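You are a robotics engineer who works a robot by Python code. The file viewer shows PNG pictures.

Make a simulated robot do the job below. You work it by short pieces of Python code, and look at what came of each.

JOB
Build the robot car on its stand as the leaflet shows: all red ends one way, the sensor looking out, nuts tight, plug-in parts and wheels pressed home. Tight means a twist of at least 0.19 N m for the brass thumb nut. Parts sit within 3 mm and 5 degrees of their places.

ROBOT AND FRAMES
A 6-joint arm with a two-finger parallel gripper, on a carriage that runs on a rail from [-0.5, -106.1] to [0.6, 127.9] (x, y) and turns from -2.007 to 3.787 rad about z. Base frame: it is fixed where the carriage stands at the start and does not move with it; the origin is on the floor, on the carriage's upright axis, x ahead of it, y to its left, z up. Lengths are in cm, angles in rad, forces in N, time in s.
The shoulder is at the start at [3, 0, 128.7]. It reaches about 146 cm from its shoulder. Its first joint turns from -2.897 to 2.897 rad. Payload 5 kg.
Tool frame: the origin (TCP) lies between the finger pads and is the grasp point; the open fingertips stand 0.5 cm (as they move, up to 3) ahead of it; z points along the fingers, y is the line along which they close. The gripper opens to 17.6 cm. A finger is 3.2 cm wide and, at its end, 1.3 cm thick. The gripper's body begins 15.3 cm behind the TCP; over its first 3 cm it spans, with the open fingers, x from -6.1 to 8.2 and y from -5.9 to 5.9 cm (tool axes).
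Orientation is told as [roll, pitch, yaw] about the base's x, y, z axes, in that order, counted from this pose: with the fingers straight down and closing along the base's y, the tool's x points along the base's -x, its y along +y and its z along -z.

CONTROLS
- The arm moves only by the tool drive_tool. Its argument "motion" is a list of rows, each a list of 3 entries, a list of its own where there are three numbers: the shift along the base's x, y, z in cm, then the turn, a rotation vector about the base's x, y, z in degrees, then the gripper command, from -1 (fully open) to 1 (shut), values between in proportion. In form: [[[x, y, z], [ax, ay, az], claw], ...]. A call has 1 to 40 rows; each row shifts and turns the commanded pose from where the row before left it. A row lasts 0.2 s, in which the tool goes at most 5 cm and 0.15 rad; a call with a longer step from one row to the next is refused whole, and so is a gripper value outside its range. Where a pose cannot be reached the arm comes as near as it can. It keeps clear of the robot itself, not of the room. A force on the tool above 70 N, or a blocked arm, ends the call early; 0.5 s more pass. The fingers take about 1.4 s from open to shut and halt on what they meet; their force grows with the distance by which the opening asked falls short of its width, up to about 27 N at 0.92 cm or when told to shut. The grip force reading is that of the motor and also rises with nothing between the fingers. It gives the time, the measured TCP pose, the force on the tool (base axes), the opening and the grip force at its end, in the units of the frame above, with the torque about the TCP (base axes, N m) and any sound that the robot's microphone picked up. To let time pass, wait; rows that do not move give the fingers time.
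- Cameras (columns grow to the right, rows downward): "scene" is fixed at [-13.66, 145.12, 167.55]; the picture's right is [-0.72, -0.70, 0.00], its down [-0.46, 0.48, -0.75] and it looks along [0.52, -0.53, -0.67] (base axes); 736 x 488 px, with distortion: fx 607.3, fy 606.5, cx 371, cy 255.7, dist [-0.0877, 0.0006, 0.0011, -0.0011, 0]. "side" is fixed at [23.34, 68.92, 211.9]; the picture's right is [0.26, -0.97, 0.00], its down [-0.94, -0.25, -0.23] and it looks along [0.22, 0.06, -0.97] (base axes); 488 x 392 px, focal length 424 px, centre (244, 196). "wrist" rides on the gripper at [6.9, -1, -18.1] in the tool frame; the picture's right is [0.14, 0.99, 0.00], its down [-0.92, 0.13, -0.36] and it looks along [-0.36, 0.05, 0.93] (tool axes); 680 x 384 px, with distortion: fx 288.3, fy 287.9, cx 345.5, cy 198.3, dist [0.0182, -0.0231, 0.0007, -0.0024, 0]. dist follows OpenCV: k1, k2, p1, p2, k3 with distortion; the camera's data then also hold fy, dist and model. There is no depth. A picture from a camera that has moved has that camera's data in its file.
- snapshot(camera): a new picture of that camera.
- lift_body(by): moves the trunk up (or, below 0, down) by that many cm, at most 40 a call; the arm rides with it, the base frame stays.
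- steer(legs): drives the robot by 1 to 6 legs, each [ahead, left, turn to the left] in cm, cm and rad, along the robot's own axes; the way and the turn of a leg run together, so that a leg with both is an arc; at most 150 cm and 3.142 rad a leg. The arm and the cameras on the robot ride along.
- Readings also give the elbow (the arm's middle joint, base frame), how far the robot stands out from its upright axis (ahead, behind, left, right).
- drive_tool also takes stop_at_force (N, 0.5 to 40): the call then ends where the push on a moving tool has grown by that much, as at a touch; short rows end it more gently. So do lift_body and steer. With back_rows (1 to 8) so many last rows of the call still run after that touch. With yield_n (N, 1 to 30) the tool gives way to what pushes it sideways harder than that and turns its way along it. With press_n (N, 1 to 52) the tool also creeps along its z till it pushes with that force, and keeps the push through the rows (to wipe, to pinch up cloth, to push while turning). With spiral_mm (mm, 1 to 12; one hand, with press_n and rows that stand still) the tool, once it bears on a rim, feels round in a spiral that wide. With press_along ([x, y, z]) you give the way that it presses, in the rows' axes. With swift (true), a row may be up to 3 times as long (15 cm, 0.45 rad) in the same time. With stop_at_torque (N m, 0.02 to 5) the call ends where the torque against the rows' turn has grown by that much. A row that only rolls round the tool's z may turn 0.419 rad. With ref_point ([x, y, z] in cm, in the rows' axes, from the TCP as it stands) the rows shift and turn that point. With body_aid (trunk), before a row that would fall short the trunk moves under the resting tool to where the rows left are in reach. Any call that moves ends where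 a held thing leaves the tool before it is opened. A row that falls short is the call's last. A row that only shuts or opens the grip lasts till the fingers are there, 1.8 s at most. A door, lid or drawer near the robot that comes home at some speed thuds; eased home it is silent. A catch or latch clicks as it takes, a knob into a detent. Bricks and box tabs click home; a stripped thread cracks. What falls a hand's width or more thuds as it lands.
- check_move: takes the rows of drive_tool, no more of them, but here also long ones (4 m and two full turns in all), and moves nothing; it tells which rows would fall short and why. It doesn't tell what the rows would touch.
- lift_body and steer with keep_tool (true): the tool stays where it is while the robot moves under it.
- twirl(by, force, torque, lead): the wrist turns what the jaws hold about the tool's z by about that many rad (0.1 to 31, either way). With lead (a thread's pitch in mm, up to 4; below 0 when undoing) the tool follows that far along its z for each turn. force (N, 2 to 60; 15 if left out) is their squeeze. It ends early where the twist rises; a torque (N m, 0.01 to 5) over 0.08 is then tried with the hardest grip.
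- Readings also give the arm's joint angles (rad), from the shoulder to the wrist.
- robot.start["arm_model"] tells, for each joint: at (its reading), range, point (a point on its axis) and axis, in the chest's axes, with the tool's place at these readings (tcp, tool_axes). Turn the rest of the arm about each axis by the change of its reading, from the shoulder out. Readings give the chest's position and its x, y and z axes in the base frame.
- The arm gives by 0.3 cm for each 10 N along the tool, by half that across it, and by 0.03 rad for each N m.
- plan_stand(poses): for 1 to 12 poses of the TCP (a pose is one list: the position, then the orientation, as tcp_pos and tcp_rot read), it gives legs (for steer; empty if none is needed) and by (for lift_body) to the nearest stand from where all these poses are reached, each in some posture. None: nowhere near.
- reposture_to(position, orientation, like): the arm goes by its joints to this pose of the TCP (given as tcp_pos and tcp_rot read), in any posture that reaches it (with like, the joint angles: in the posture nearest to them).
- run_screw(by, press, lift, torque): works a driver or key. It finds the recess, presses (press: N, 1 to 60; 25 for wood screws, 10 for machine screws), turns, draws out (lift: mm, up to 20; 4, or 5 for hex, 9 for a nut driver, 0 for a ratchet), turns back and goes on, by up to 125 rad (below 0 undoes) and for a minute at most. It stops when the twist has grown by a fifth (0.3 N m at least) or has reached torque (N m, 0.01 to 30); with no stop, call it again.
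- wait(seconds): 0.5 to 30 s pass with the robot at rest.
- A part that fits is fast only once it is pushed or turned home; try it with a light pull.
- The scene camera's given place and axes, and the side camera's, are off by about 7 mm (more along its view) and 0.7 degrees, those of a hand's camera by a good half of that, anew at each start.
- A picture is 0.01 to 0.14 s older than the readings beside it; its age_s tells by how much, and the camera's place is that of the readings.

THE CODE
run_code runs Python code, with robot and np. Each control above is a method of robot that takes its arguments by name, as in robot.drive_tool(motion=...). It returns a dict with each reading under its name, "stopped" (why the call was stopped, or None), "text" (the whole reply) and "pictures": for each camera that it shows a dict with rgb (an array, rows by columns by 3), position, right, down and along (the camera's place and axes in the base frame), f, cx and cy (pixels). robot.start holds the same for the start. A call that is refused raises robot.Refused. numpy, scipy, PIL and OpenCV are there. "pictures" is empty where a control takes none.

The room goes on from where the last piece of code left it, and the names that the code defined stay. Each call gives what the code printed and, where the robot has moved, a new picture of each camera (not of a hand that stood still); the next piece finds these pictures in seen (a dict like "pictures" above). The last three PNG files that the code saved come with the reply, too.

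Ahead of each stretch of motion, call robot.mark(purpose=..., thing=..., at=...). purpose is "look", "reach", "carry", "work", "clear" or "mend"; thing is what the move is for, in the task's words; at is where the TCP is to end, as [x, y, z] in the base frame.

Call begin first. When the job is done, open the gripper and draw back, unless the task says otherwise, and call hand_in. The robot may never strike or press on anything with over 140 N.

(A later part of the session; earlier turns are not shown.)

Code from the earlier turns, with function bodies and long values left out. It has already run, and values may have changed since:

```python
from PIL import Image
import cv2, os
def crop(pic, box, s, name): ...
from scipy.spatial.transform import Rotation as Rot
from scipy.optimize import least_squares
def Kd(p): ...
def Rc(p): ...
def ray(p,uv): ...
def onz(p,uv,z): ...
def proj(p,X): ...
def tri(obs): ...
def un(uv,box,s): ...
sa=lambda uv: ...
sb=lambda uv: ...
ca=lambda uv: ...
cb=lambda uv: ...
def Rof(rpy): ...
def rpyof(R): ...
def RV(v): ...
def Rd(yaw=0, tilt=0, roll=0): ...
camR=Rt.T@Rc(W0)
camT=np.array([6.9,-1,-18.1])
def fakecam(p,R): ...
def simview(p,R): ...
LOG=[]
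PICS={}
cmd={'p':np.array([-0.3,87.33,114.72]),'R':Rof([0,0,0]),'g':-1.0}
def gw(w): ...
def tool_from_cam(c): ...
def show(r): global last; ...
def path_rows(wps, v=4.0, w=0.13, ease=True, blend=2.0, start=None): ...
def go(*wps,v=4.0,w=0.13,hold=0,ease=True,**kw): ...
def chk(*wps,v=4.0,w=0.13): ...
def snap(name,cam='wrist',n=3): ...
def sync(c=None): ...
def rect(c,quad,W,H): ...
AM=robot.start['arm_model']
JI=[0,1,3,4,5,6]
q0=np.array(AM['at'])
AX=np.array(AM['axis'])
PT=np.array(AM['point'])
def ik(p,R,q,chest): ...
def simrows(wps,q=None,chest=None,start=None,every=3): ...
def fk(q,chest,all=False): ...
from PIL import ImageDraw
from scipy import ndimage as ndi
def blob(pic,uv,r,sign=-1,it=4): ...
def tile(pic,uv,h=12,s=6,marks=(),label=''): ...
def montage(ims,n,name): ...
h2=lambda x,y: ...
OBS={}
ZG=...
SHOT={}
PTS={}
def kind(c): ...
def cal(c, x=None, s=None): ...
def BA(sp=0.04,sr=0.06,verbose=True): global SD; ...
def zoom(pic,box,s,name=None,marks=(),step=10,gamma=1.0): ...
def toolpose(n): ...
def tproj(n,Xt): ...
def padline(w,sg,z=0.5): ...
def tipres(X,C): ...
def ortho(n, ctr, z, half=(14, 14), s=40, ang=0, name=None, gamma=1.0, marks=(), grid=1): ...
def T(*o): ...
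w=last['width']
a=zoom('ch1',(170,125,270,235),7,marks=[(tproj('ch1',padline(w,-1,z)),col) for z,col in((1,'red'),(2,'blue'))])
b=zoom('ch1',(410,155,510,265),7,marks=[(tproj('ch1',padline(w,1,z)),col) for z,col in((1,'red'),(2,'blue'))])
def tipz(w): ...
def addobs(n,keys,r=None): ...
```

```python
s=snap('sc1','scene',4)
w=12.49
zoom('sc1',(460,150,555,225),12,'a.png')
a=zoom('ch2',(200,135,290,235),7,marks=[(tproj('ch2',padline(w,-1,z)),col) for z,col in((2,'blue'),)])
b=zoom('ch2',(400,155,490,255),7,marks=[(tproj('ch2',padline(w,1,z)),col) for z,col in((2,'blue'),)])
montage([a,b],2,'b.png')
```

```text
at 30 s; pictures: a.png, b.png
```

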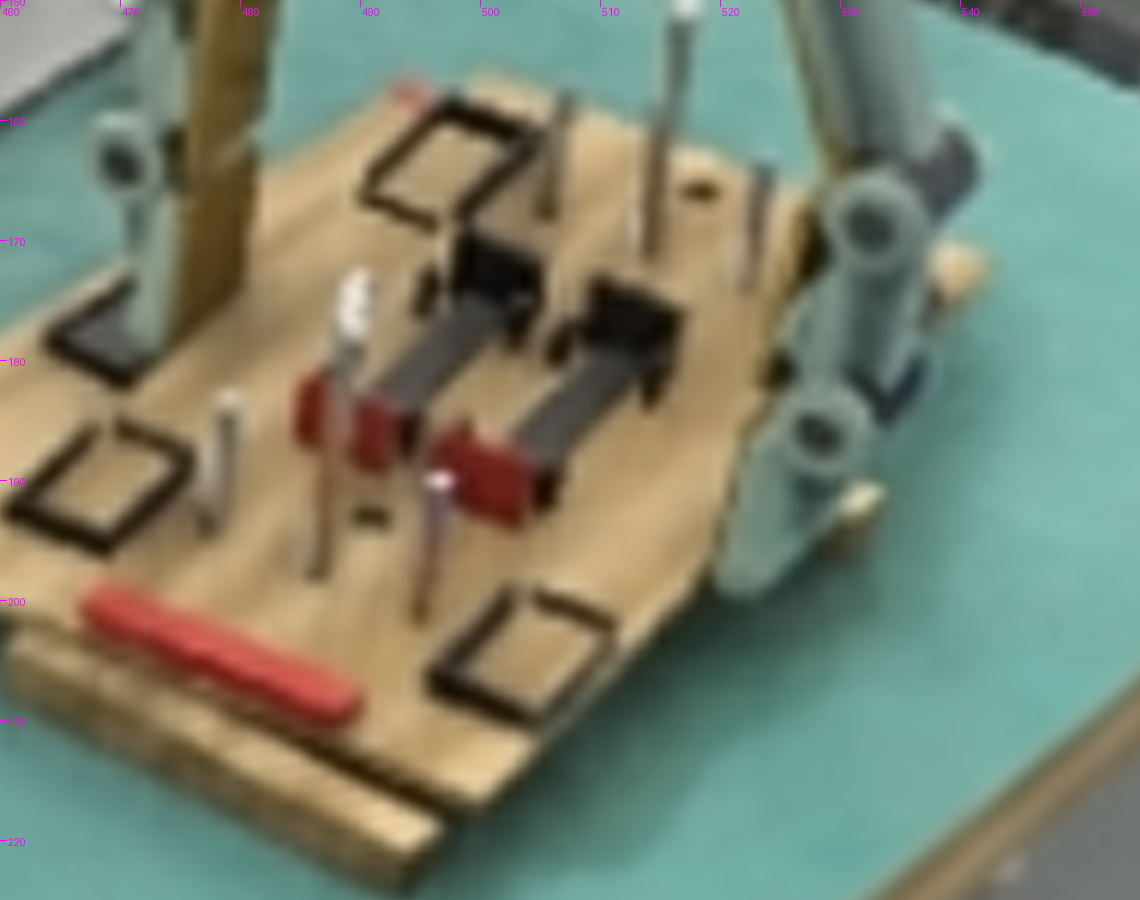

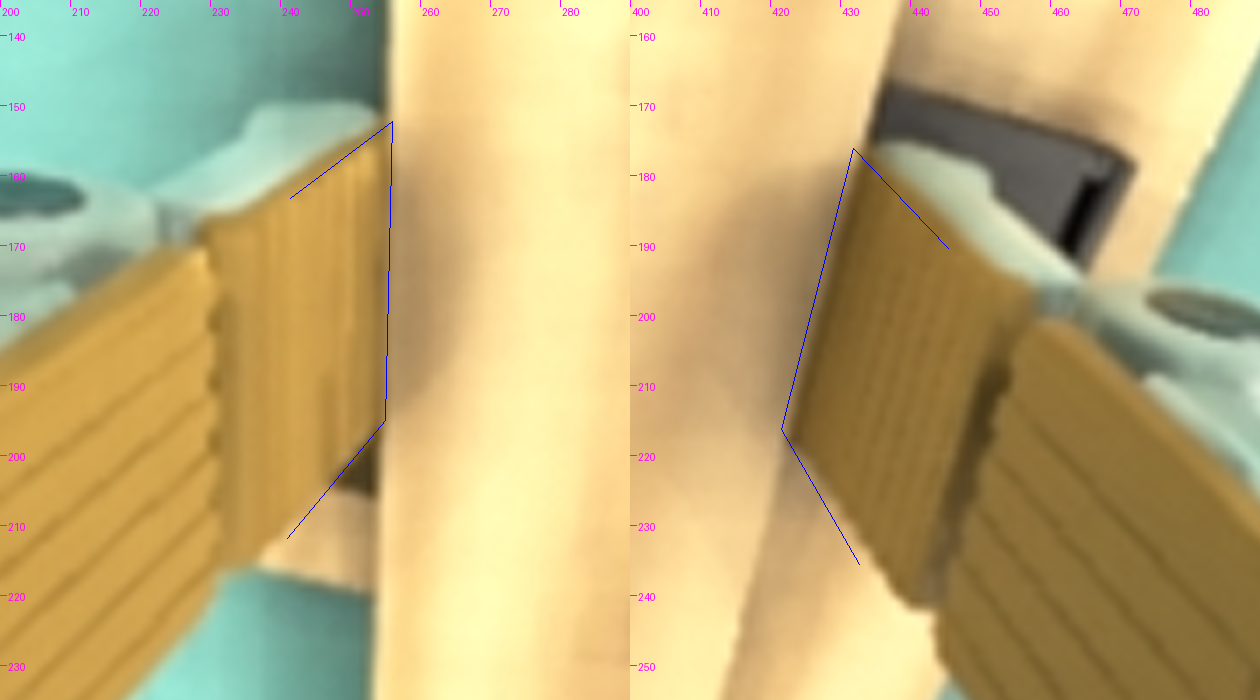

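```python
robot.mark(purpose='carry',thing='chassis (lower deck) to the stand',at=[52.85,70.6,86.5])
go(([50.6,33.2,87.5],Rd(-82.5),None),v=1.2,hold=2)
c=snap('ch3')
p,R=toolpose('ch3')
ortho('ch3',(50.68,32.74),p[2]-1.65,(11,13),45,ang=7.5,name='b.png',gamma=1.6)
s=snap('sc1','scene',3); zoom('sc1',(430,110,565,235),8,'a.png')
```

```text
t 31.6 p [50.45, 33.23, 87.35] rpy [  0.1   0.  -82.4] F [-0.1, -0.6, -1.8] T [0.0, 0.0, -0.03] w 12.49 ff 26.3 stop None
   | mean force: [-0.28, -0.4, -1.1] | joints allow a turn about the tool's z of: [1.745, -4.189]
   err [-0.15  0.03 -0.15] [ 0.01 -0.06  0.11] q [0.215, 0.363, 0.0, 2.41, 0.003, 0.367, 1.215]
   cam->tcp [50.473 32.968 87.338] rpy [  0.075  -0.052 -82.453]
at 32 s; pictures: scene, wrist, side, b.png, a.png
```

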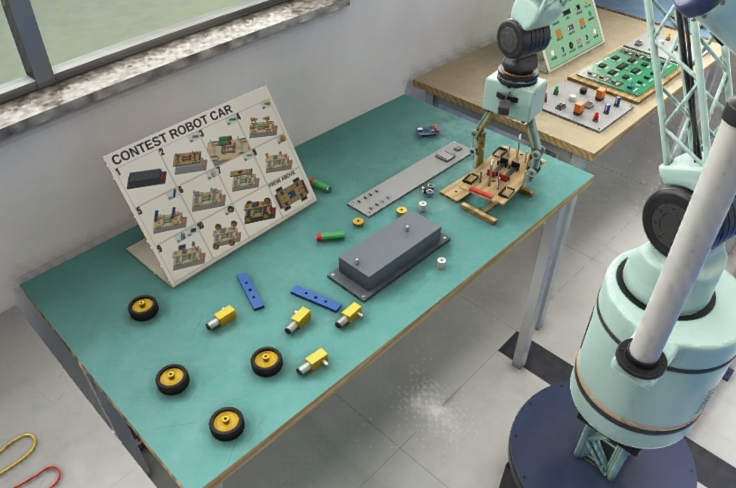

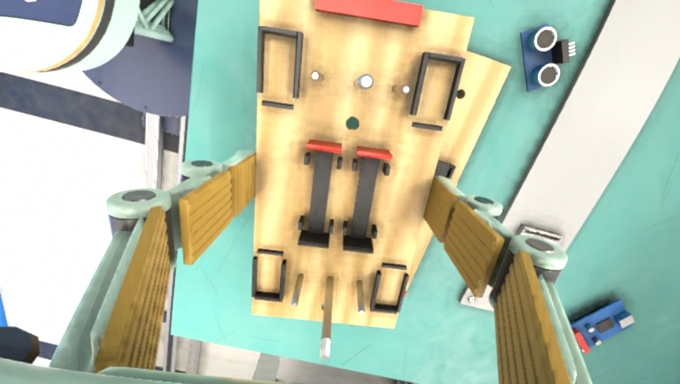

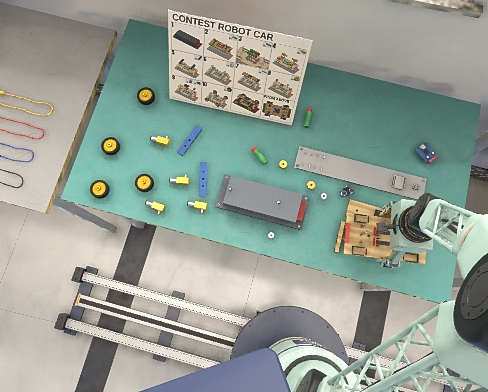

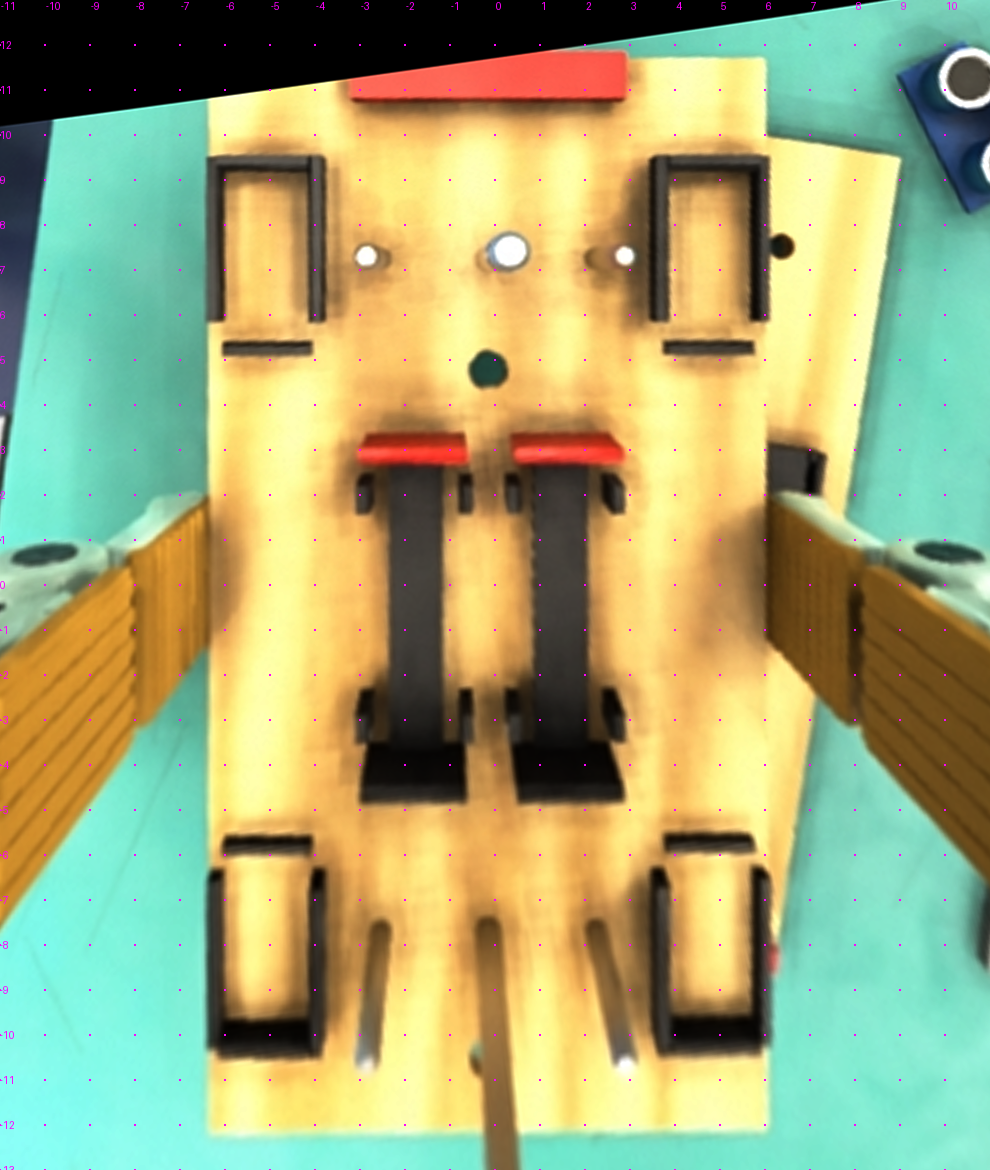

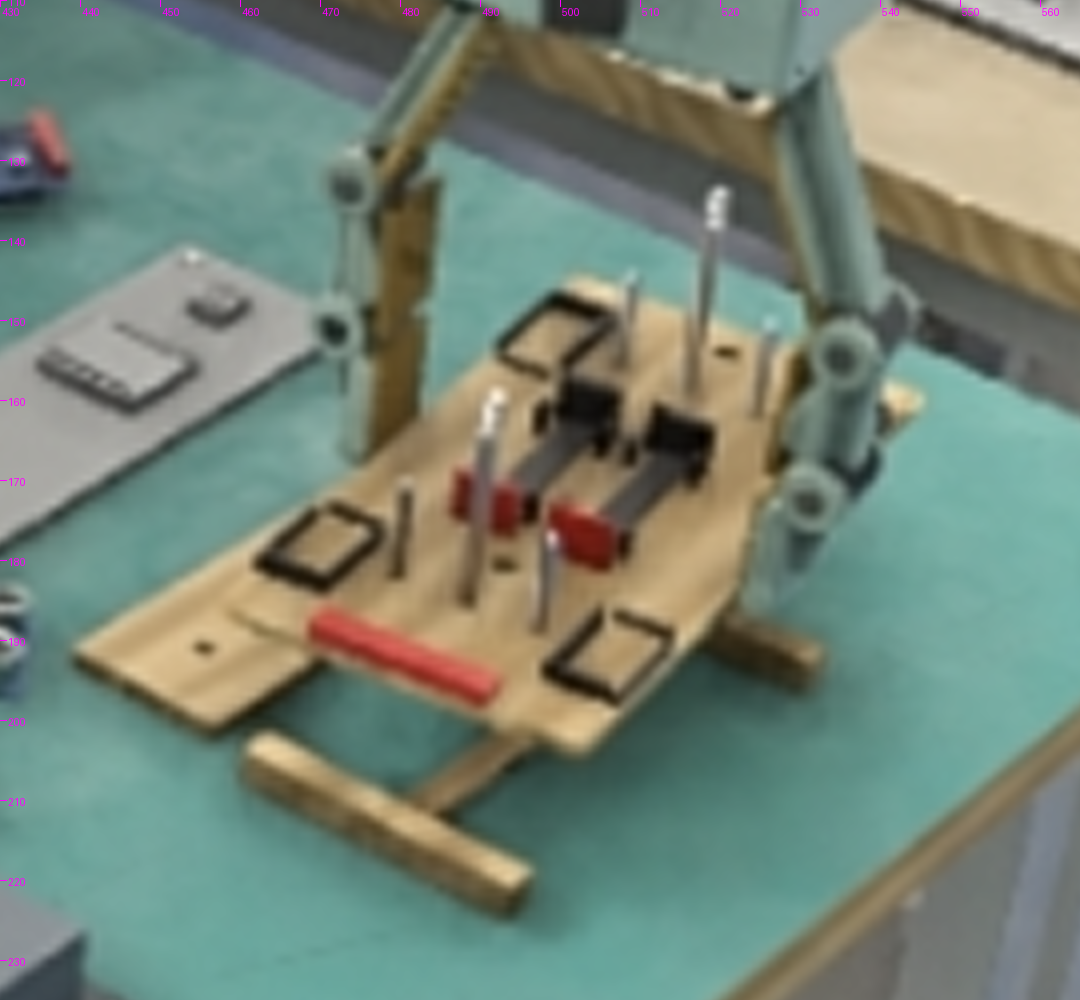

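```python
def intool(n,uv,z):
    # point in tool axes where the pixel's ray meets the plane tool-z = z (free of pose noise)
    c=cal(PICS[n]); p,R=tool_from_cam(PICS[n]); o,v=ray(c,uv); o=R.T@(o-p); v=R.T@v
    return o+v*(z-o[2])/v[2]
ims=addobs('ch2',['dh','eye1','eye2'])+addobs('ch3',['eye1','eye2'])+addobs('ch1',['dh'])
BA(sp=0.08,sr=0.08)
CH0=np.mean([l['chest position'] for l in LOG[4:]],0); print(CH0,np.std([l['chest position'] for l in LOG[4:]],0))
for n in('way2','ch0','ch1','ch2','ch3'):
    p,R=toolpose(n); rd=PICS[n]['read']; print(n,'read',np.round(rd['tcp_pos']-p,2),'cam',np.round(tool_from_cam(PICS[n])[0]-p,2),'fk',np.round(fk(rd['joint angles'],CH0)[0]-p,2),'cmd',np.round(PICS[n]['cmd']['p']-p,2))
h1t=intool('ch3',blob(PICS['ch3'],(352.5,123.3),9),1.65); print('h1 in tool',h1t)
cs=[intool('ch3',uv,1.65) for uv in[(251.3,316),(396,328.5),(474,17)]]; print(cs)
```

```text
ch0 rms 0.09 [] [-0.04  0.02  0.04  0.02 -0.01 -0.02]
ch1 rms 0.09 [] [-0.01 -0.07  0.01  0.01  0.01  0.  ]
ch2 rms 0.65 [('dh', [1.5, 0.0])] [ 0.07  0.   -0.14 -0.04  0.04  0.  ]
ch3 rms 0.08 [] [-0.03  0.13 -0.    0.01  0.    0.03]
scene0 rms 0.19 [] []
side0 rms 0.35 [('bar1', [0.6, 0.9]), ('scr1', [-0.8, 0.2]), ('w4', [-0.4, -0.9])] []
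way0 rms 0.14 [] [-0.05 -0.13 -0.03 -0.05  0.02 -0.04]
way1 rms 0.07 [] [ 0.02  0.06  0.    0.07 -0.01  0.02]
way2 rms 0.12 [] [ 0.03 -0.01  0.1  -0.04 -0.01  0.02]
cost 65.95946016789166 {'wrist': array([ 0.313,  0.041,  0.327, -0.229, -0.219,  0.051]), 'scene': array([-0.523,  0.128, -1.152,  0.595,  0.159,  0.164]), 'side': array([ 0.937, -0.218, -0.591,  0.091, -0.485,  0.011])} sd [0.044 0.05  0.112 0.123 0.092 0.083]
[  0.169  43.766 103.62 ] [0.012 0.007 0.   ]
Traceback (most recent call last):
  File "code24", line 10, in <module>
    p,R=toolpose(n); rd=PICS[n]['read']; print(n,'read',np.round(rd['tcp_pos']-p,2),'cam',np.round(tool_from_cam(PICS[n])[0]-p,2),'fk',np.round(fk(rd['joint angles'],CH0)[0]-p,2),'cmd',np.round(PICS[n]['cmd']['p']-p,2))
                                                                 ~~^^^^^^^^^^^
KeyError: 'tcp_pos'
at 32 s; pictures: none, as the robot has not moved
```

```python
OBS.pop(('ch2','dh')); BA(sp=0.08,sr=0.08,verbose=False)
for n,i in(('way2',5),('ch0',6),('ch1',7),('ch2',9),('ch3',10)): PICS[n]['read']=LOG[i]
for n in('way2','ch0','ch1','ch2','ch3'):
    p,R=toolpose(n); rd=PICS[n]['read']; print(n,'read',np.round(rd['tcp_pos']-p,2),'cam',np.round(tool_from_cam(PICS[n])[0]-p,2),'fk',np.round(fk(rd['joint angles'],CH0)[0]-p,2),'cmd',np.round(PICS[n]['cmd']['p']-p,2))
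h1t=intool('ch3',blob(PICS['ch3'],(352.5,123.3),9),1.65); print('h1 in tool',h1t)
cs=[intool('ch3',uv,1.65) for uv in[(251.3,316),(396,328.5),(474,17)]]; print(cs)
print(PTS['pin1'],PTS['pin2'],[PTS[k] for k in ZG['scr']])
```

```text
cost 53.831295573918254 {'wrist': array([ 0.3  ,  0.046,  0.34 , -0.221, -0.187,  0.033]), 'scene': array([-0.479,  0.095, -1.127,  0.578,  0.133,  0.142]), 'side': array([ 0.984, -0.215, -0.56 ,  0.097, -0.507, -0.018])} sd [0.044 0.05  0.11  0.122 0.092 0.083]
way2 read [-0.11 -0.03 -0.1 ] cam [-0.05  0.   -0.08] fk [-0.07  0.02 -0.21] cmd [0.02 0.05 0.07]
ch0 read [ 0.    0.06 -0.01] cam [ 0.   -0.04 -0.  ] fk [-0.04  0.06 -0.12] cmd [0.02 0.1  0.1 ]
ch1 read [ 0.01  0.   -0.02] cam [-0.03  0.06  0.03] fk [-0.11  0.02 -0.13] cmd [ 0.02 -0.02  0.17]
ch2 read [-0.06  0.12  0.09] cam [0.04 0.04 0.03] fk [-0.1   0.05 -0.11] cmd [ 0.09  0.13 -0.25]
ch3 read [0.01 0.13 0.01] cam [ 0.03 -0.13  0.  ] fk [ 0.02 -0.01 -0.15] cmd [0.16 0.1  0.16]
h1 in tool [4.538 0.031 1.65 ]
[array([-12.675,  -6.187,   1.65 ]), array([-12.357,   6.409,   1.65 ]), array([11.464,  6.181,  1.65 ])]
[52.871 81.474 86.295] [52.806 66.144 86.288] [array([57.524, 84.216, 80.838]), array([48.338, 84.196, 80.832]), array([48.213, 58.015, 80.837]), array([57.538, 58.074, 80.835])]
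at 32 s; pictures: none, as the robot has not moved
```

```python
AX0=np.mean([l['chest axes'] for l in LOG[4:]],0).T
def fk(q,chest=None,all=False):
    A=AX0; chest=CH0 if chest is None else chest
    R=np.eye(3);t=np.zeros(3);pts={}
    for i in JI:
        pts[i]=A@(R@PT[i]+t)+chest
        Ri=Rot.from_rotvec(AX[i]*(q[i]-q0[i])).as_matrix()
        t=t+R@(PT[i]-Ri@PT[i]);R=R@Ri
    p=A@(R@np.array(AM['tcp'])+t)+chest; Rt=A@R@np.array(AM['tool_axes']).T
    return (p,Rt,pts) if all else (p,Rt)
def est(rd=None,c=None):
    rd=rd or last
    ch=CH0.copy(); ch[2]=rd['chest position'][2]
    pf,Rf=fk(rd['joint angles'],ch); ps=[pf+[0.04,-0.01,0.13],np.array(rd['tcp_pos'])]; Rs=[Rf,Rof(rd['tcp_rot'])]; w=[2,1]
    if c is not None: p,R=tool_from_cam(c); ps.append(p);Rs.append(R);w.append(1)
    return np.average(ps,0,w),Rot.from_matrix(Rs).mean(w).as_matrix()
def repose(c):
    if 'raw' not in c: c['raw']={k:c[k] for k in('position','right','down','along')}
    p,R=est(c['read'],c['raw']); M=R@camR
    c.update(position=p+R@camT,right=M[:,0],down=M[:,1],along=M[:,2]); return p,R
for n in('way2','ch0','ch1','ch2','ch3'): repose(PICS[n]); SHOT.pop(n,None)
def snap(name,cam='wrist',n=3):
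    rs=[robot.snapshot(camera=cam) for i in range(n)]
    c=dict(rs[-1]['pictures'][cam]); c['rgb']=np.mean([r['pictures'][cam]['rgb'] for r in rs],0).round().astype('uint8')
    c['read']={k:v for k,v in last.items() if k!='pictures'}; c['cmd']=dict(cmd); PICS[name]=c; SHOT.pop(name,None)
    if cam=='wrist':
        p,R=repose(c); print('   est tcp',p,'rpy',np.degrees(rpyof(R)))
    return c
BA(sp=0.06,sr=0.06)
def edgepts(c,A,B,n=20,half=4.0,pol=0,chan=None):
    # subpixel edge points across the projected 3D segment A-B
    I=c['rgb'].astype(float); I=I.mean(2) if chan is None else I@np.array(chan,float)
    out=[]
    for t in np.linspace(0,1,n):
        X=np.array(A)*(1-t)+np.array(B)*t; u,u2=proj(c,[X,X+(np.array(B)-A)*1e-3]); d=(u2-u)/np.linalg.norm(u2-u); nn=np.array([-d[1],d[0]])
        if not(3<u[0]<I.shape[1]-4 and 3<u[1]<I.shape[0]-4): continue
        s=np.arange(-half,half+.01,.1); pr=np.mean([ndi.map_coordinates(I,[u[1]+s*nn[1]+k*d[1],u[0]+s*nn[0]+k*d[0]],order=1) for k in(-1,0,1)],0)
        g=ndi.gaussian_filter1d(pr,6,order=1); g=np.abs(g) if pol==0 else g*pol; i=np.argmax(g)
        if 0<i<len(s)-1: out.append((u+s[i]*nn,nn,t))
    return out
def toolcam(n):
    c=cal(PICS[n]); p,R=tool_from_cam(PICS[n]); M=R.T@Rc(c); d=dict(c); d.update(position=R.T@(c['position']-p),right=M[:,0],down=M[:,1],along=M[:,2]); return d
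tc=toolcam('ch3')
segs=[([-12,-6.22,0],[-3,-6.22,0]),([4,-6.22,0],[5.5,-6.22,0]),([10,-6.22,0],[11,-6.22,0]),([-12,6.22,0],[-10.6,6.22,0]),([10.4,6.22,0],[11.8,6.22,0]),([-12,-5.8,0],[-12,-1,0]),([-12,1.5,0],[-12,5.8,0]),([12,4.5,0],[12,6,0])]
segs[0]=([-5,-6.22,0],[-3.5,-6.22,0]); segs.append(([-11.8,-6.22,0],[-10.8,-6.22,0]))
def pose6(x): return Rot.from_rotvec(np.radians(x[3:6])).as_matrix(),np.array(x[:3])
x=np.array([-0.45,0,1.65,0,0,0])
R_,t_=pose6(x); E=[(np.array(a,float),np.array(b,float),edgepts(tc,R_@a+t_,R_@b+t_,8,chan=[1,-.7,0])) for a,b in segs]
hb=blob(PICS['ch3'],(352.5,123.3),9)
gs=[blob(PICS['ch3'],uv,5,1) for uv in[(315,76),(405.5,89)]]; rb=blob(PICS['ch3'],(366.5,81),8,1)
def f(x):
    R_,t_=pose6(x); r=[]
    for a,b,e in E:
        for u,nn,t in e: r.append((proj(tc,R_@(a*(1-t)+b*t)+t_)[0]-u)@nn*.5)
    r+=list(proj(tc,R_@[4.97,0,0]+t_)[0]-hb)
    r+=list((proj(tc,np.array([[7.45,-2.38,-3.25],[7.45,2.38,-3.25],[7.45,0,-7.25]])@R_.T+t_)-np.array(gs+[rb])).ravel())
    return np.array(r)
s=least_squares(f,x,loss='soft_l1'); print(s.x,np.round(s.fun,1))
```

```text
ch0 rms 0.05 [] [-0.   -0.01 -0.01 -0.    0.   -0.03]
ch1 rms 0.07 [] [ 0.03  0.02 -0.    0.01  0.01  0.02]
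ch2 rms 0.05 [] [ 0.   -0.04 -0.01 -0.    0.   -0.01]
ch3 rms 0.07 [] [-0.05  0.06 -0.02  0.    0.01  0.02]
scene0 rms 0.19 [] []
side0 rms 0.35 [('bar1', [0.6, 0.9]), ('scr1', [-0.8, 0.2]), ('w4', [-0.4, -0.9])] []
way0 rms 0.14 [] [-0.04 -0.11 -0.03 -0.05  0.02 -0.03]
way1 rms 0.07 [] [ 0.02  0.08 -0.    0.07 -0.01  0.03]
way2 rms 0.1 [] [ 0.04  0.    0.07 -0.03 -0.01 -0.01]
cost 55.219334677853055 {'wrist': array([ 0.307,  0.037,  0.345, -0.251, -0.201,  0.061]), 'scene': array([-0.48 ,  0.105, -1.131,  0.576,  0.126,  0.167]), 'side': array([ 1.015, -0.175, -0.519,  0.119, -0.526,  0.002])} sd [0.042 0.048 0.108 0.116 0.085 0.075]
[-0.455  0.016  1.673  0.459 -0.254  0.078] [ 0.   0.   0.   0.   0.   0.   0.   0.   0.1  0.1  0.2  0.1  0.1  0.1  0.1  0.1  0.1  0.1  0.1  0.2  0.2  0.2  0.2  0.1 -0.2 -0.3 -0.3 -0.2 -0.2
 -0.2 -0.2 -0.2 -0.2 -0.2 -0.1 -0.2 -0.2 -0.2 -0.1  0.1  0.1  0.1  0.2  0.1  0.1  0.1  0.1  0.1  0.1  0.1  0.1  0.2  0.1  0.1  0.1 -0.3 -0.3 -0.3
 -0.3 -0.4 -0.4 -0.3 -0.3  0.   0.   0.   0.   0.   0.   0.  -0.  -0.3  0.2  0.4  0.2 -0.5  0.2  0.1  0.2]
at 32 s; pictures: none, as the robot has not moved
```

```python
print(PTS['pin1'],PTS['pin2'])
go(([51.5,42,91],Rd(-40),None),([52.5,62,91],Rd(50),None),([52.83,70.67,89.3],Rd(89.8),None),v=3.0,w=0.11,hold=1)
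c=snap('ch4')
zoom('ch4',(290,0,450,150),7,'a.png',marks=[(proj(cal('ch4'),PTS['pin2']),'red')])
```

```text
[52.879 81.49  86.274] [52.805 66.153 86.267]
t 37.9 p [52.64, 70.69, 88.96] rpy [ 0.  -0.2 90. ] F [-0.1, 0.0, -1.6] T [0.05, 0.01, 0.01] w 12.49 ff 25.9 stop None
   | joints allow a turn about the tool's z of: [4.014, -1.92]
   err [-0.19  0.02 -0.34] [ 0.23 -0.    0.21] q [-0.504, 0.408, 0.0, 2.239, 0.005, 0.492, -1.08]
   est tcp [52.627 70.651 88.995] rpy [-0.048 -0.218 90.048]
at 38 s; pictures: scene, wrist, side, a.png
```

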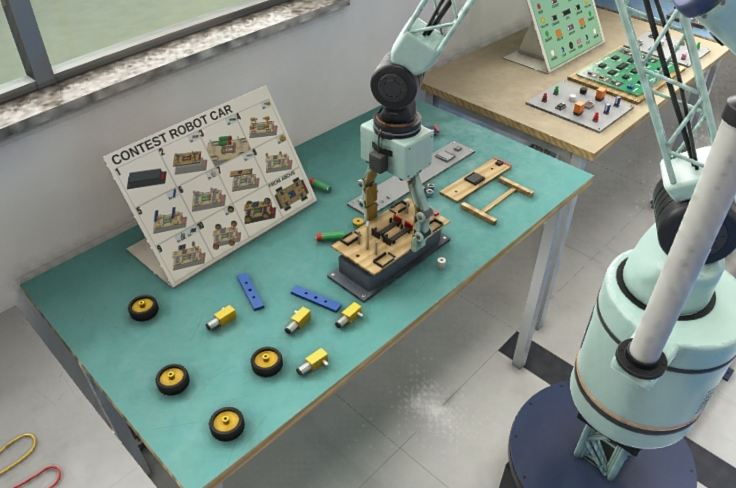

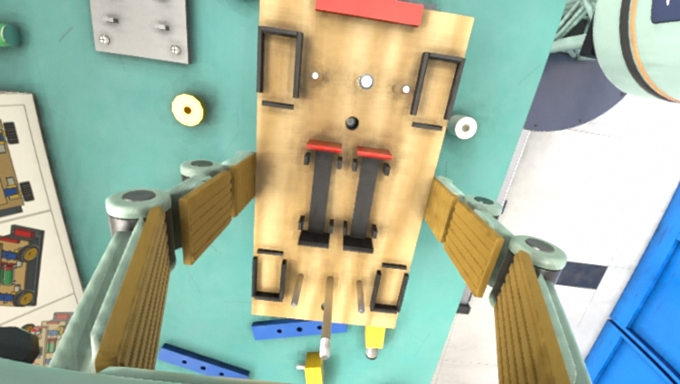

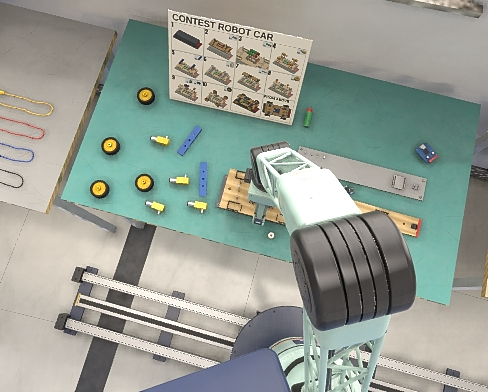

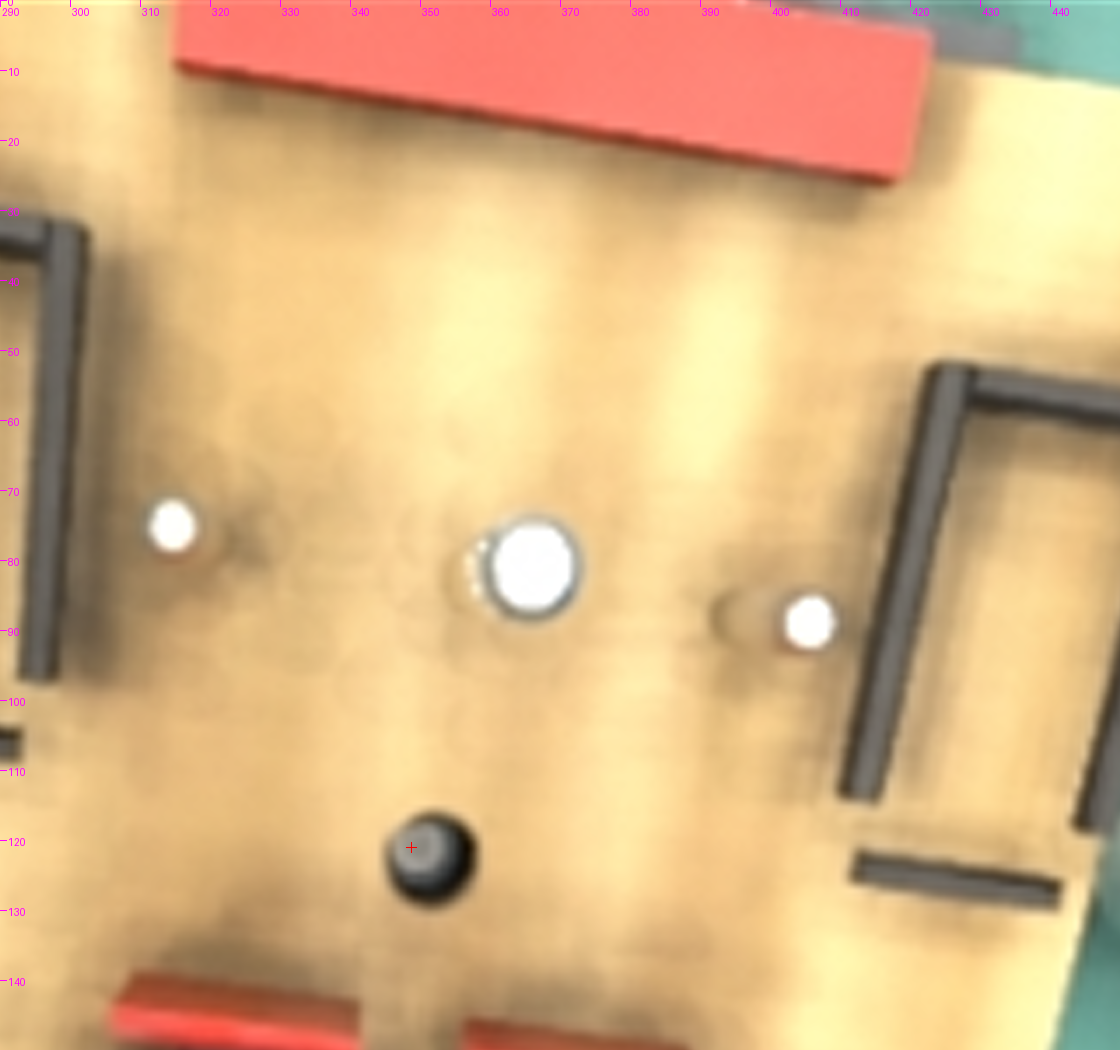

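```python
ims=addobs('ch4',['nut1','sp2','bar2','bar2a','bar2b','bar1','bar1a','bar1b'])
OBS[('ch4','pin2')]=(349.9,120.9)
montage(ims,8,'a.png'); BA(sp=0.06,sr=0.06)
print(PTS['pin1'],PTS['pin2'],SD['pin1'],SD['pin2'])
p,R=toolpose('ch4'); ht=intool('ch4',(351.7,122.8),1.68); print(ht)
H1=p+R@ht; H2=p+R@(ht+[-15.35,-0.02,0]); print('h1',H1,PTS['pin2']-H1,'h2',H2,PTS['pin1']-H2)
```

```text
ch0 rms 0.06 [] [-0.   -0.01 -0.02 -0.    0.   -0.03]
ch1 rms 0.07 [] [ 0.03  0.02 -0.01  0.01  0.01  0.02]
ch2 rms 0.04 [] [ 0.   -0.04 -0.01 -0.    0.   -0.01]
ch3 rms 0.07 [] [-0.05  0.06 -0.02  0.    0.01  0.02]
ch4 rms 0.08 [] [ 0.02  0.01 -0.   -0.03  0.02  0.06]
scene0 rms 0.19 [] []
side0 rms 0.35 [('bar1', [0.6, 0.9]), ('scr1', [-0.7, 0.2]), ('w4', [-0.4, -0.9])] []
way0 rms 0.15 [] [-0.05 -0.12 -0.02 -0.05  0.01 -0.05]
way1 rms 0.08 [] [ 0.02  0.06  0.01  0.06 -0.02  0.01]
way2 rms 0.11 [] [ 0.03  0.    0.06 -0.04 -0.   -0.01]
cost 57.88964890716267 {'wrist': array([ 0.265,  0.048,  0.343, -0.212, -0.116,  0.044]), 'scene': array([-0.398,  0.014, -1.23 ,  0.53 ,  0.093,  0.16 ]), 'side': array([ 1.158, -0.116, -0.546,  0.137, -0.59 , -0.009])} sd [0.035 0.041 0.087 0.088 0.069 0.068]
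[52.871 81.48  86.266] [52.785 66.143 86.259] [0.048 0.053 0.119] [0.036 0.036 0.117]
[ 4.542 -0.014  1.68 ]
h1 [52.669 66.125 87.3  ] [ 0.116  0.018 -1.04 ] h2 [52.661 81.475 87.35 ] [ 0.21   0.005 -1.084]
at 38 s; pictures: a.png
```

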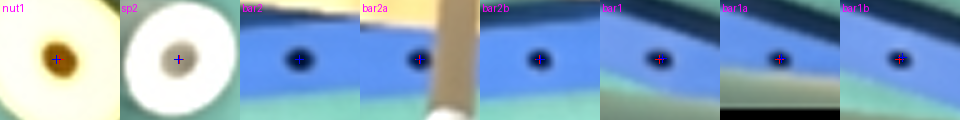

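```python
def rel(d=(0,0,0),r=(0,0,0),g=None,base=None):
    b=base or cmd
    return (b['p']+np.array(d,float),RV(r)@b['R'],g)
def resync():
    p,R=est(); cmd['p']=p; cmd['R']=R
go(rel([0.15,0.01,-0.35],[0,0,-0.3]),rel([0.15,0.01,-2.7],[0,0,-0.3]),v=0.3,stop_at_force=6)
c=snap('ch5')
zoom('ch5',(290,60,420,160),7,'a.png',marks=[(proj(cal('ch5'),PTS['pin2']),'red')])
```

```text
t 40.5 p [52.75, 70.75, 87.07] rpy [ 0.2 -0.1 89.9] F [0.0, -1.6, -0.1] T [-0.42, -0.11, -0.08] w 12.49 ff 26.9 stop stopped in row 11: the force on the tool changed by as much as was asked; the commanded pose now lies on the row's line, as far along as the tool got
   | joints allow a turn about the tool's z of: [4.014, -1.92] | stopped in row 11: the force on the tool changed by as much as was asked; the commanded pose now lies on the row's line, as far along as the tool got
   err [-0.23  0.07  0.47] [0.06 0.23 0.4 ] q [-0.503, 0.44, 0.0, 2.243, 0.005, 0.463, -1.079]
   est tcp [52.813 70.701 87.097] rpy [ 0.265 -0.046 89.93 ]
at 41 s; pictures: scene, wrist, side, a.png
```

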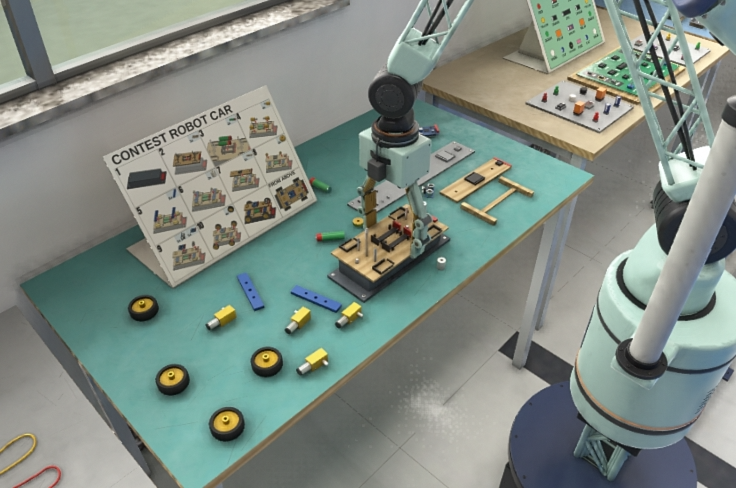

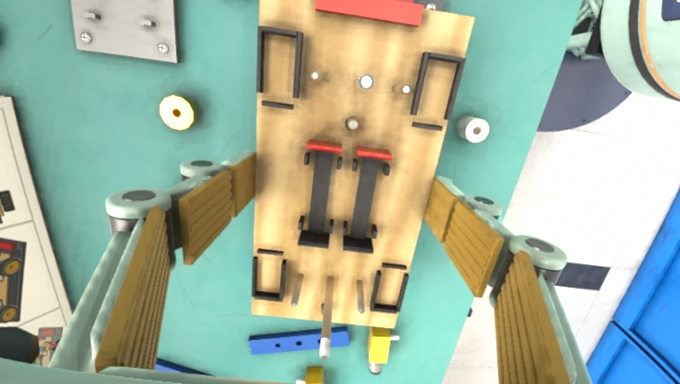

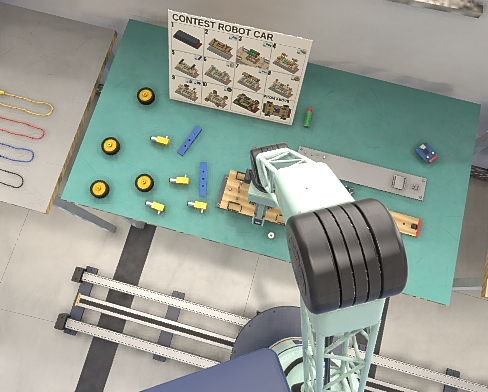

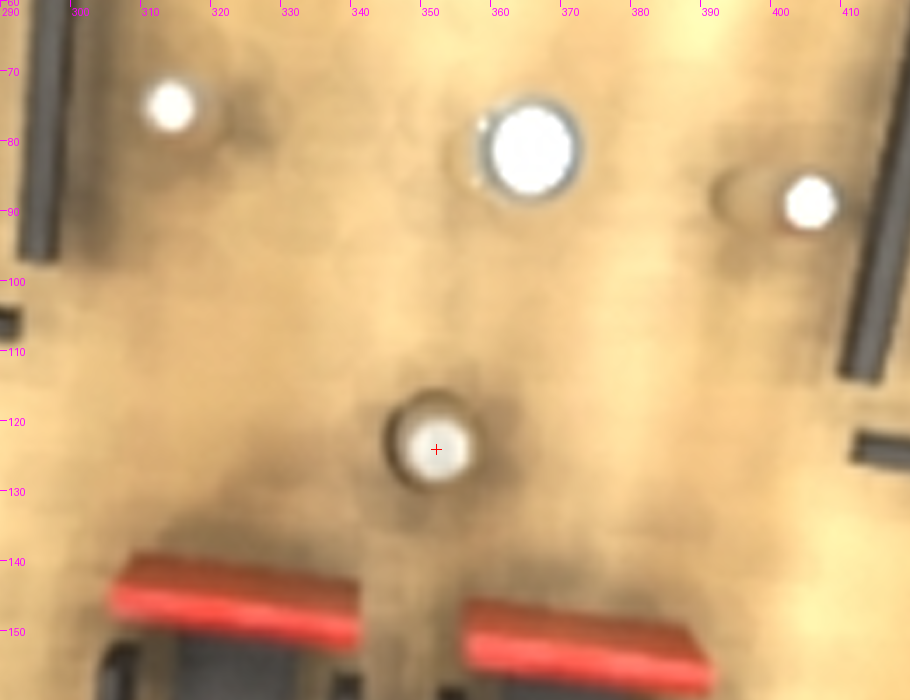

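```python
TZ=80.05
a=ortho('way2',(66,75),TZ+.92,(6,6),50); b=ortho('way1',(66,75),TZ+.92,(6,6),50)
c_=ortho('way2',(82,64),TZ+.92,(6,6),50); d=ortho('way1',(82,64),TZ+.92,(6,6),50); e=ortho('leaf',(82,64),TZ+.92,(6,6),50); f_=ortho('ch4',(82,64),TZ+.92,(6,6),50)
montage([a,b,c_,d],2,'a.png')
s=snap('sc2','scene',3); zoom('sc2',(320,190,460,310),8,'b.png')
```

```text
at 41 s; pictures: a.png, b.png
```

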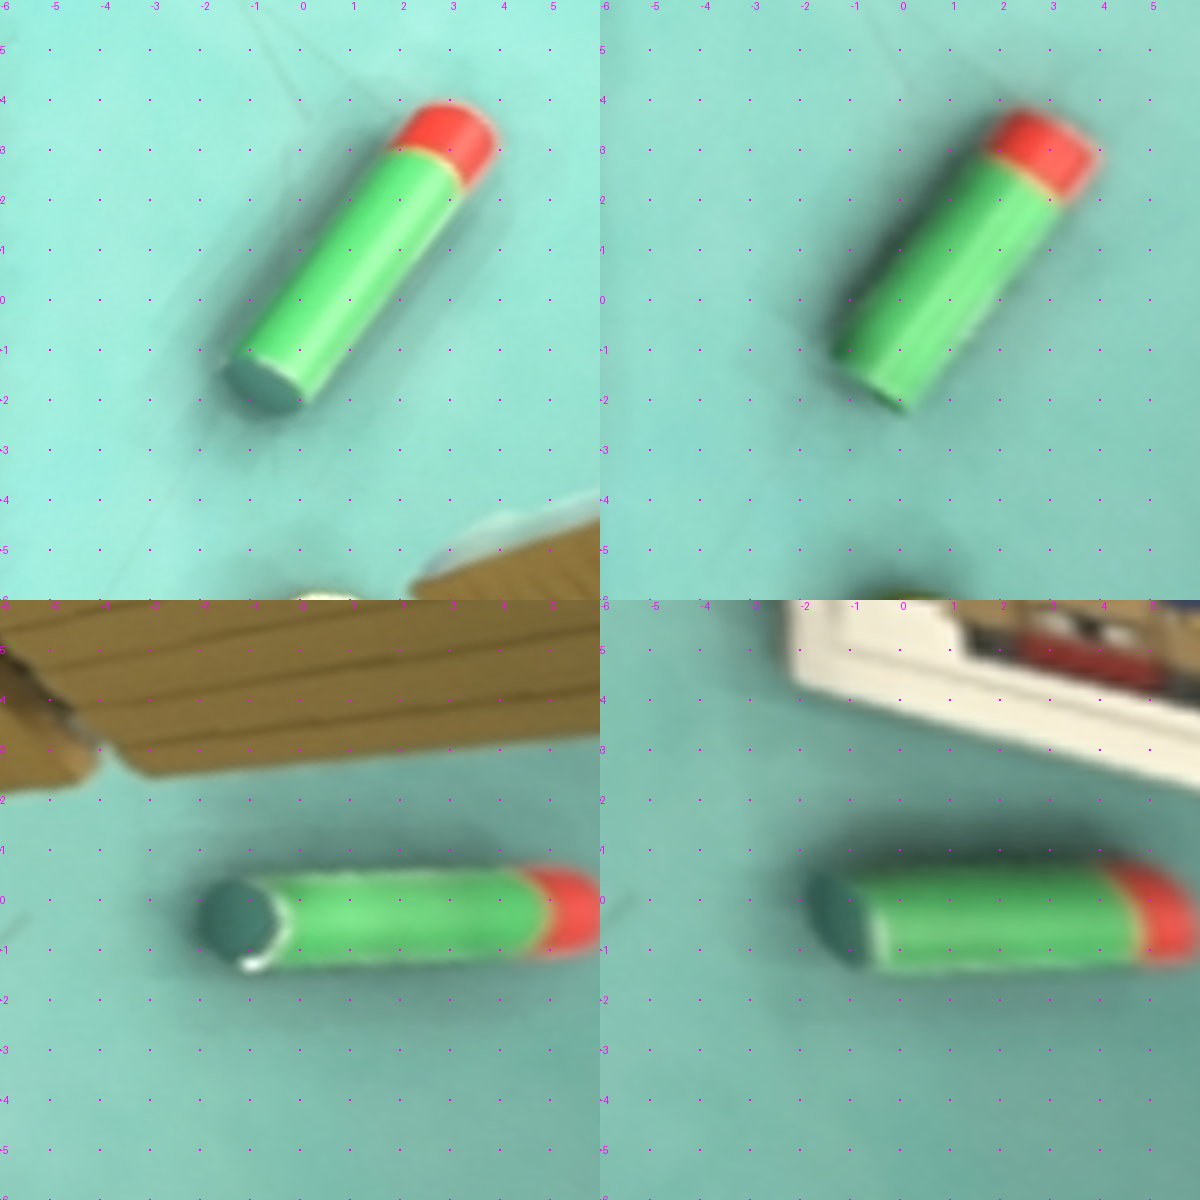

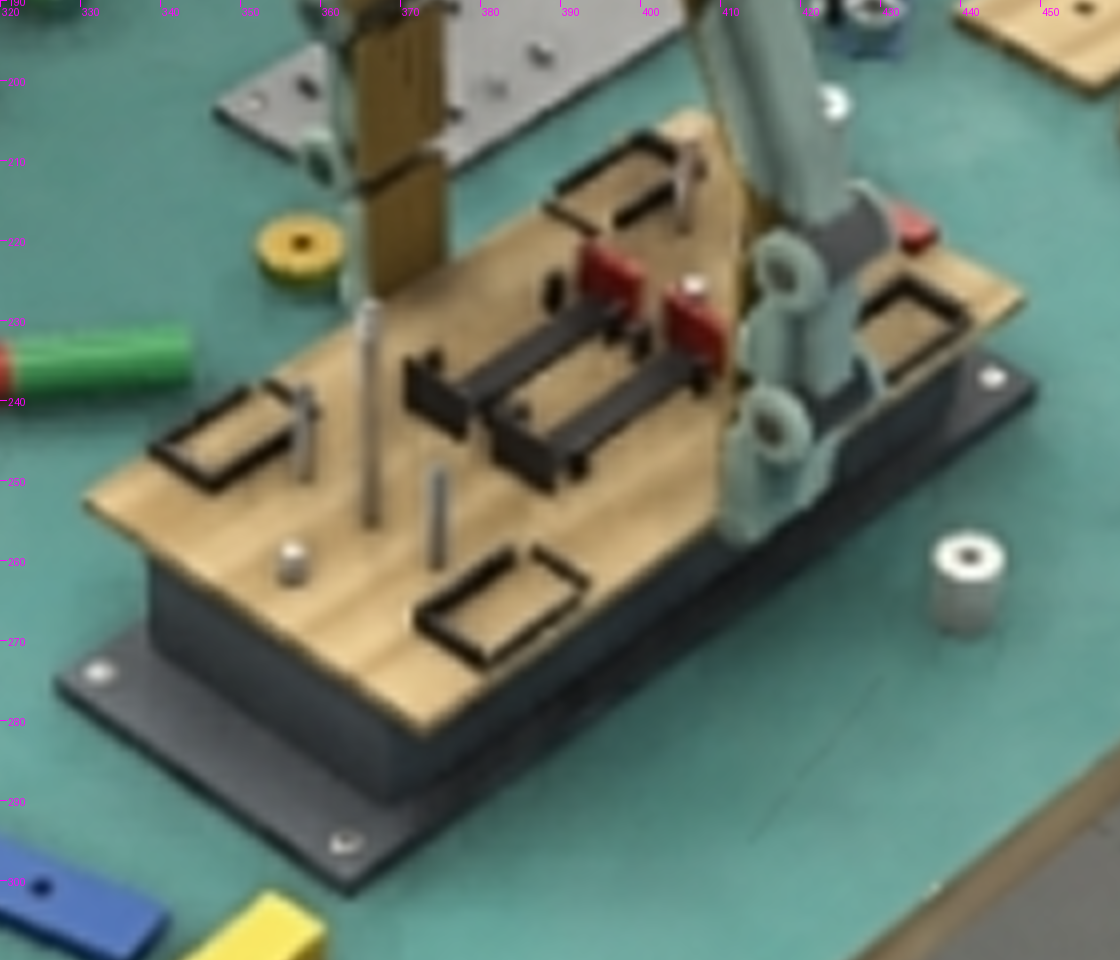

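```python
resync(); cmd['p']=cmd['p']+[0.1,0,0.1]
robot.mark(purpose='clear',thing='chassis',at=[53.3,70.7,91.5])
def grip(w,n=1):
    g=gw(w) if w>0 else 1.0
    r=show(robot.drive_tool(motion=[[[0,0,0],[0,0,0],g]]*n)); cmd['g']=g; return r
grip(14.5)
robot.mark(purpose='reach',thing='first cell (battery)',at=[67.15,75.85,83.5])
go(([53.3,70.7,91.5],None,None),([61,72.5,92.5],Rd(75),gw(8.5)),([67.2,75.85,87.5],Rd(53.5),gw(4.2)),v=3,hold=1)
c=snap('bA0')
ortho('bA0',(67.15,75.85),TZ+.92,(6,6),60,ang=53.5,name='a.png')
w=last['width']
zoom('bA0',(270,130,410,250),8,'b.png',marks=[(tproj('bA0',padline(w,sg,tipz(w))),'blue') for sg in(-1,1)])
```

```text
t 41.8 p [52.76, 70.73, 87.07] rpy [ 0.3 -0.1 89.8] F [0.2, 0.1, 0.1] T [0.02, 0.01, -0.03] w 14.53 ff 0.0 stop None
   | mean force: [0.11, 0.08, -0.05] | joints allow a turn about the tool's z of: [4.014, -1.92]
t 44.1 p [67.01, 75.71, 87.43] rpy [-0.1  0.2 53.2] F [0.6, -0.5, 0.2] T [0.02, 0.0, 0.0] w 4.19 ff 0.0 stop None
   | joints allow a turn about the tool's z of: [3.491, -2.443]
   err [-0.19 -0.14 -0.07] [-0.25  0.04 -0.33] q [-0.471, 0.583, 0.0, 1.911, -0.005, 0.649, -0.457]
   est tcp [67.086 75.669 87.411] rpy [-0.125  0.139 53.062]
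at 44 s; pictures: scene, wrist, side, a.png, b.png
```

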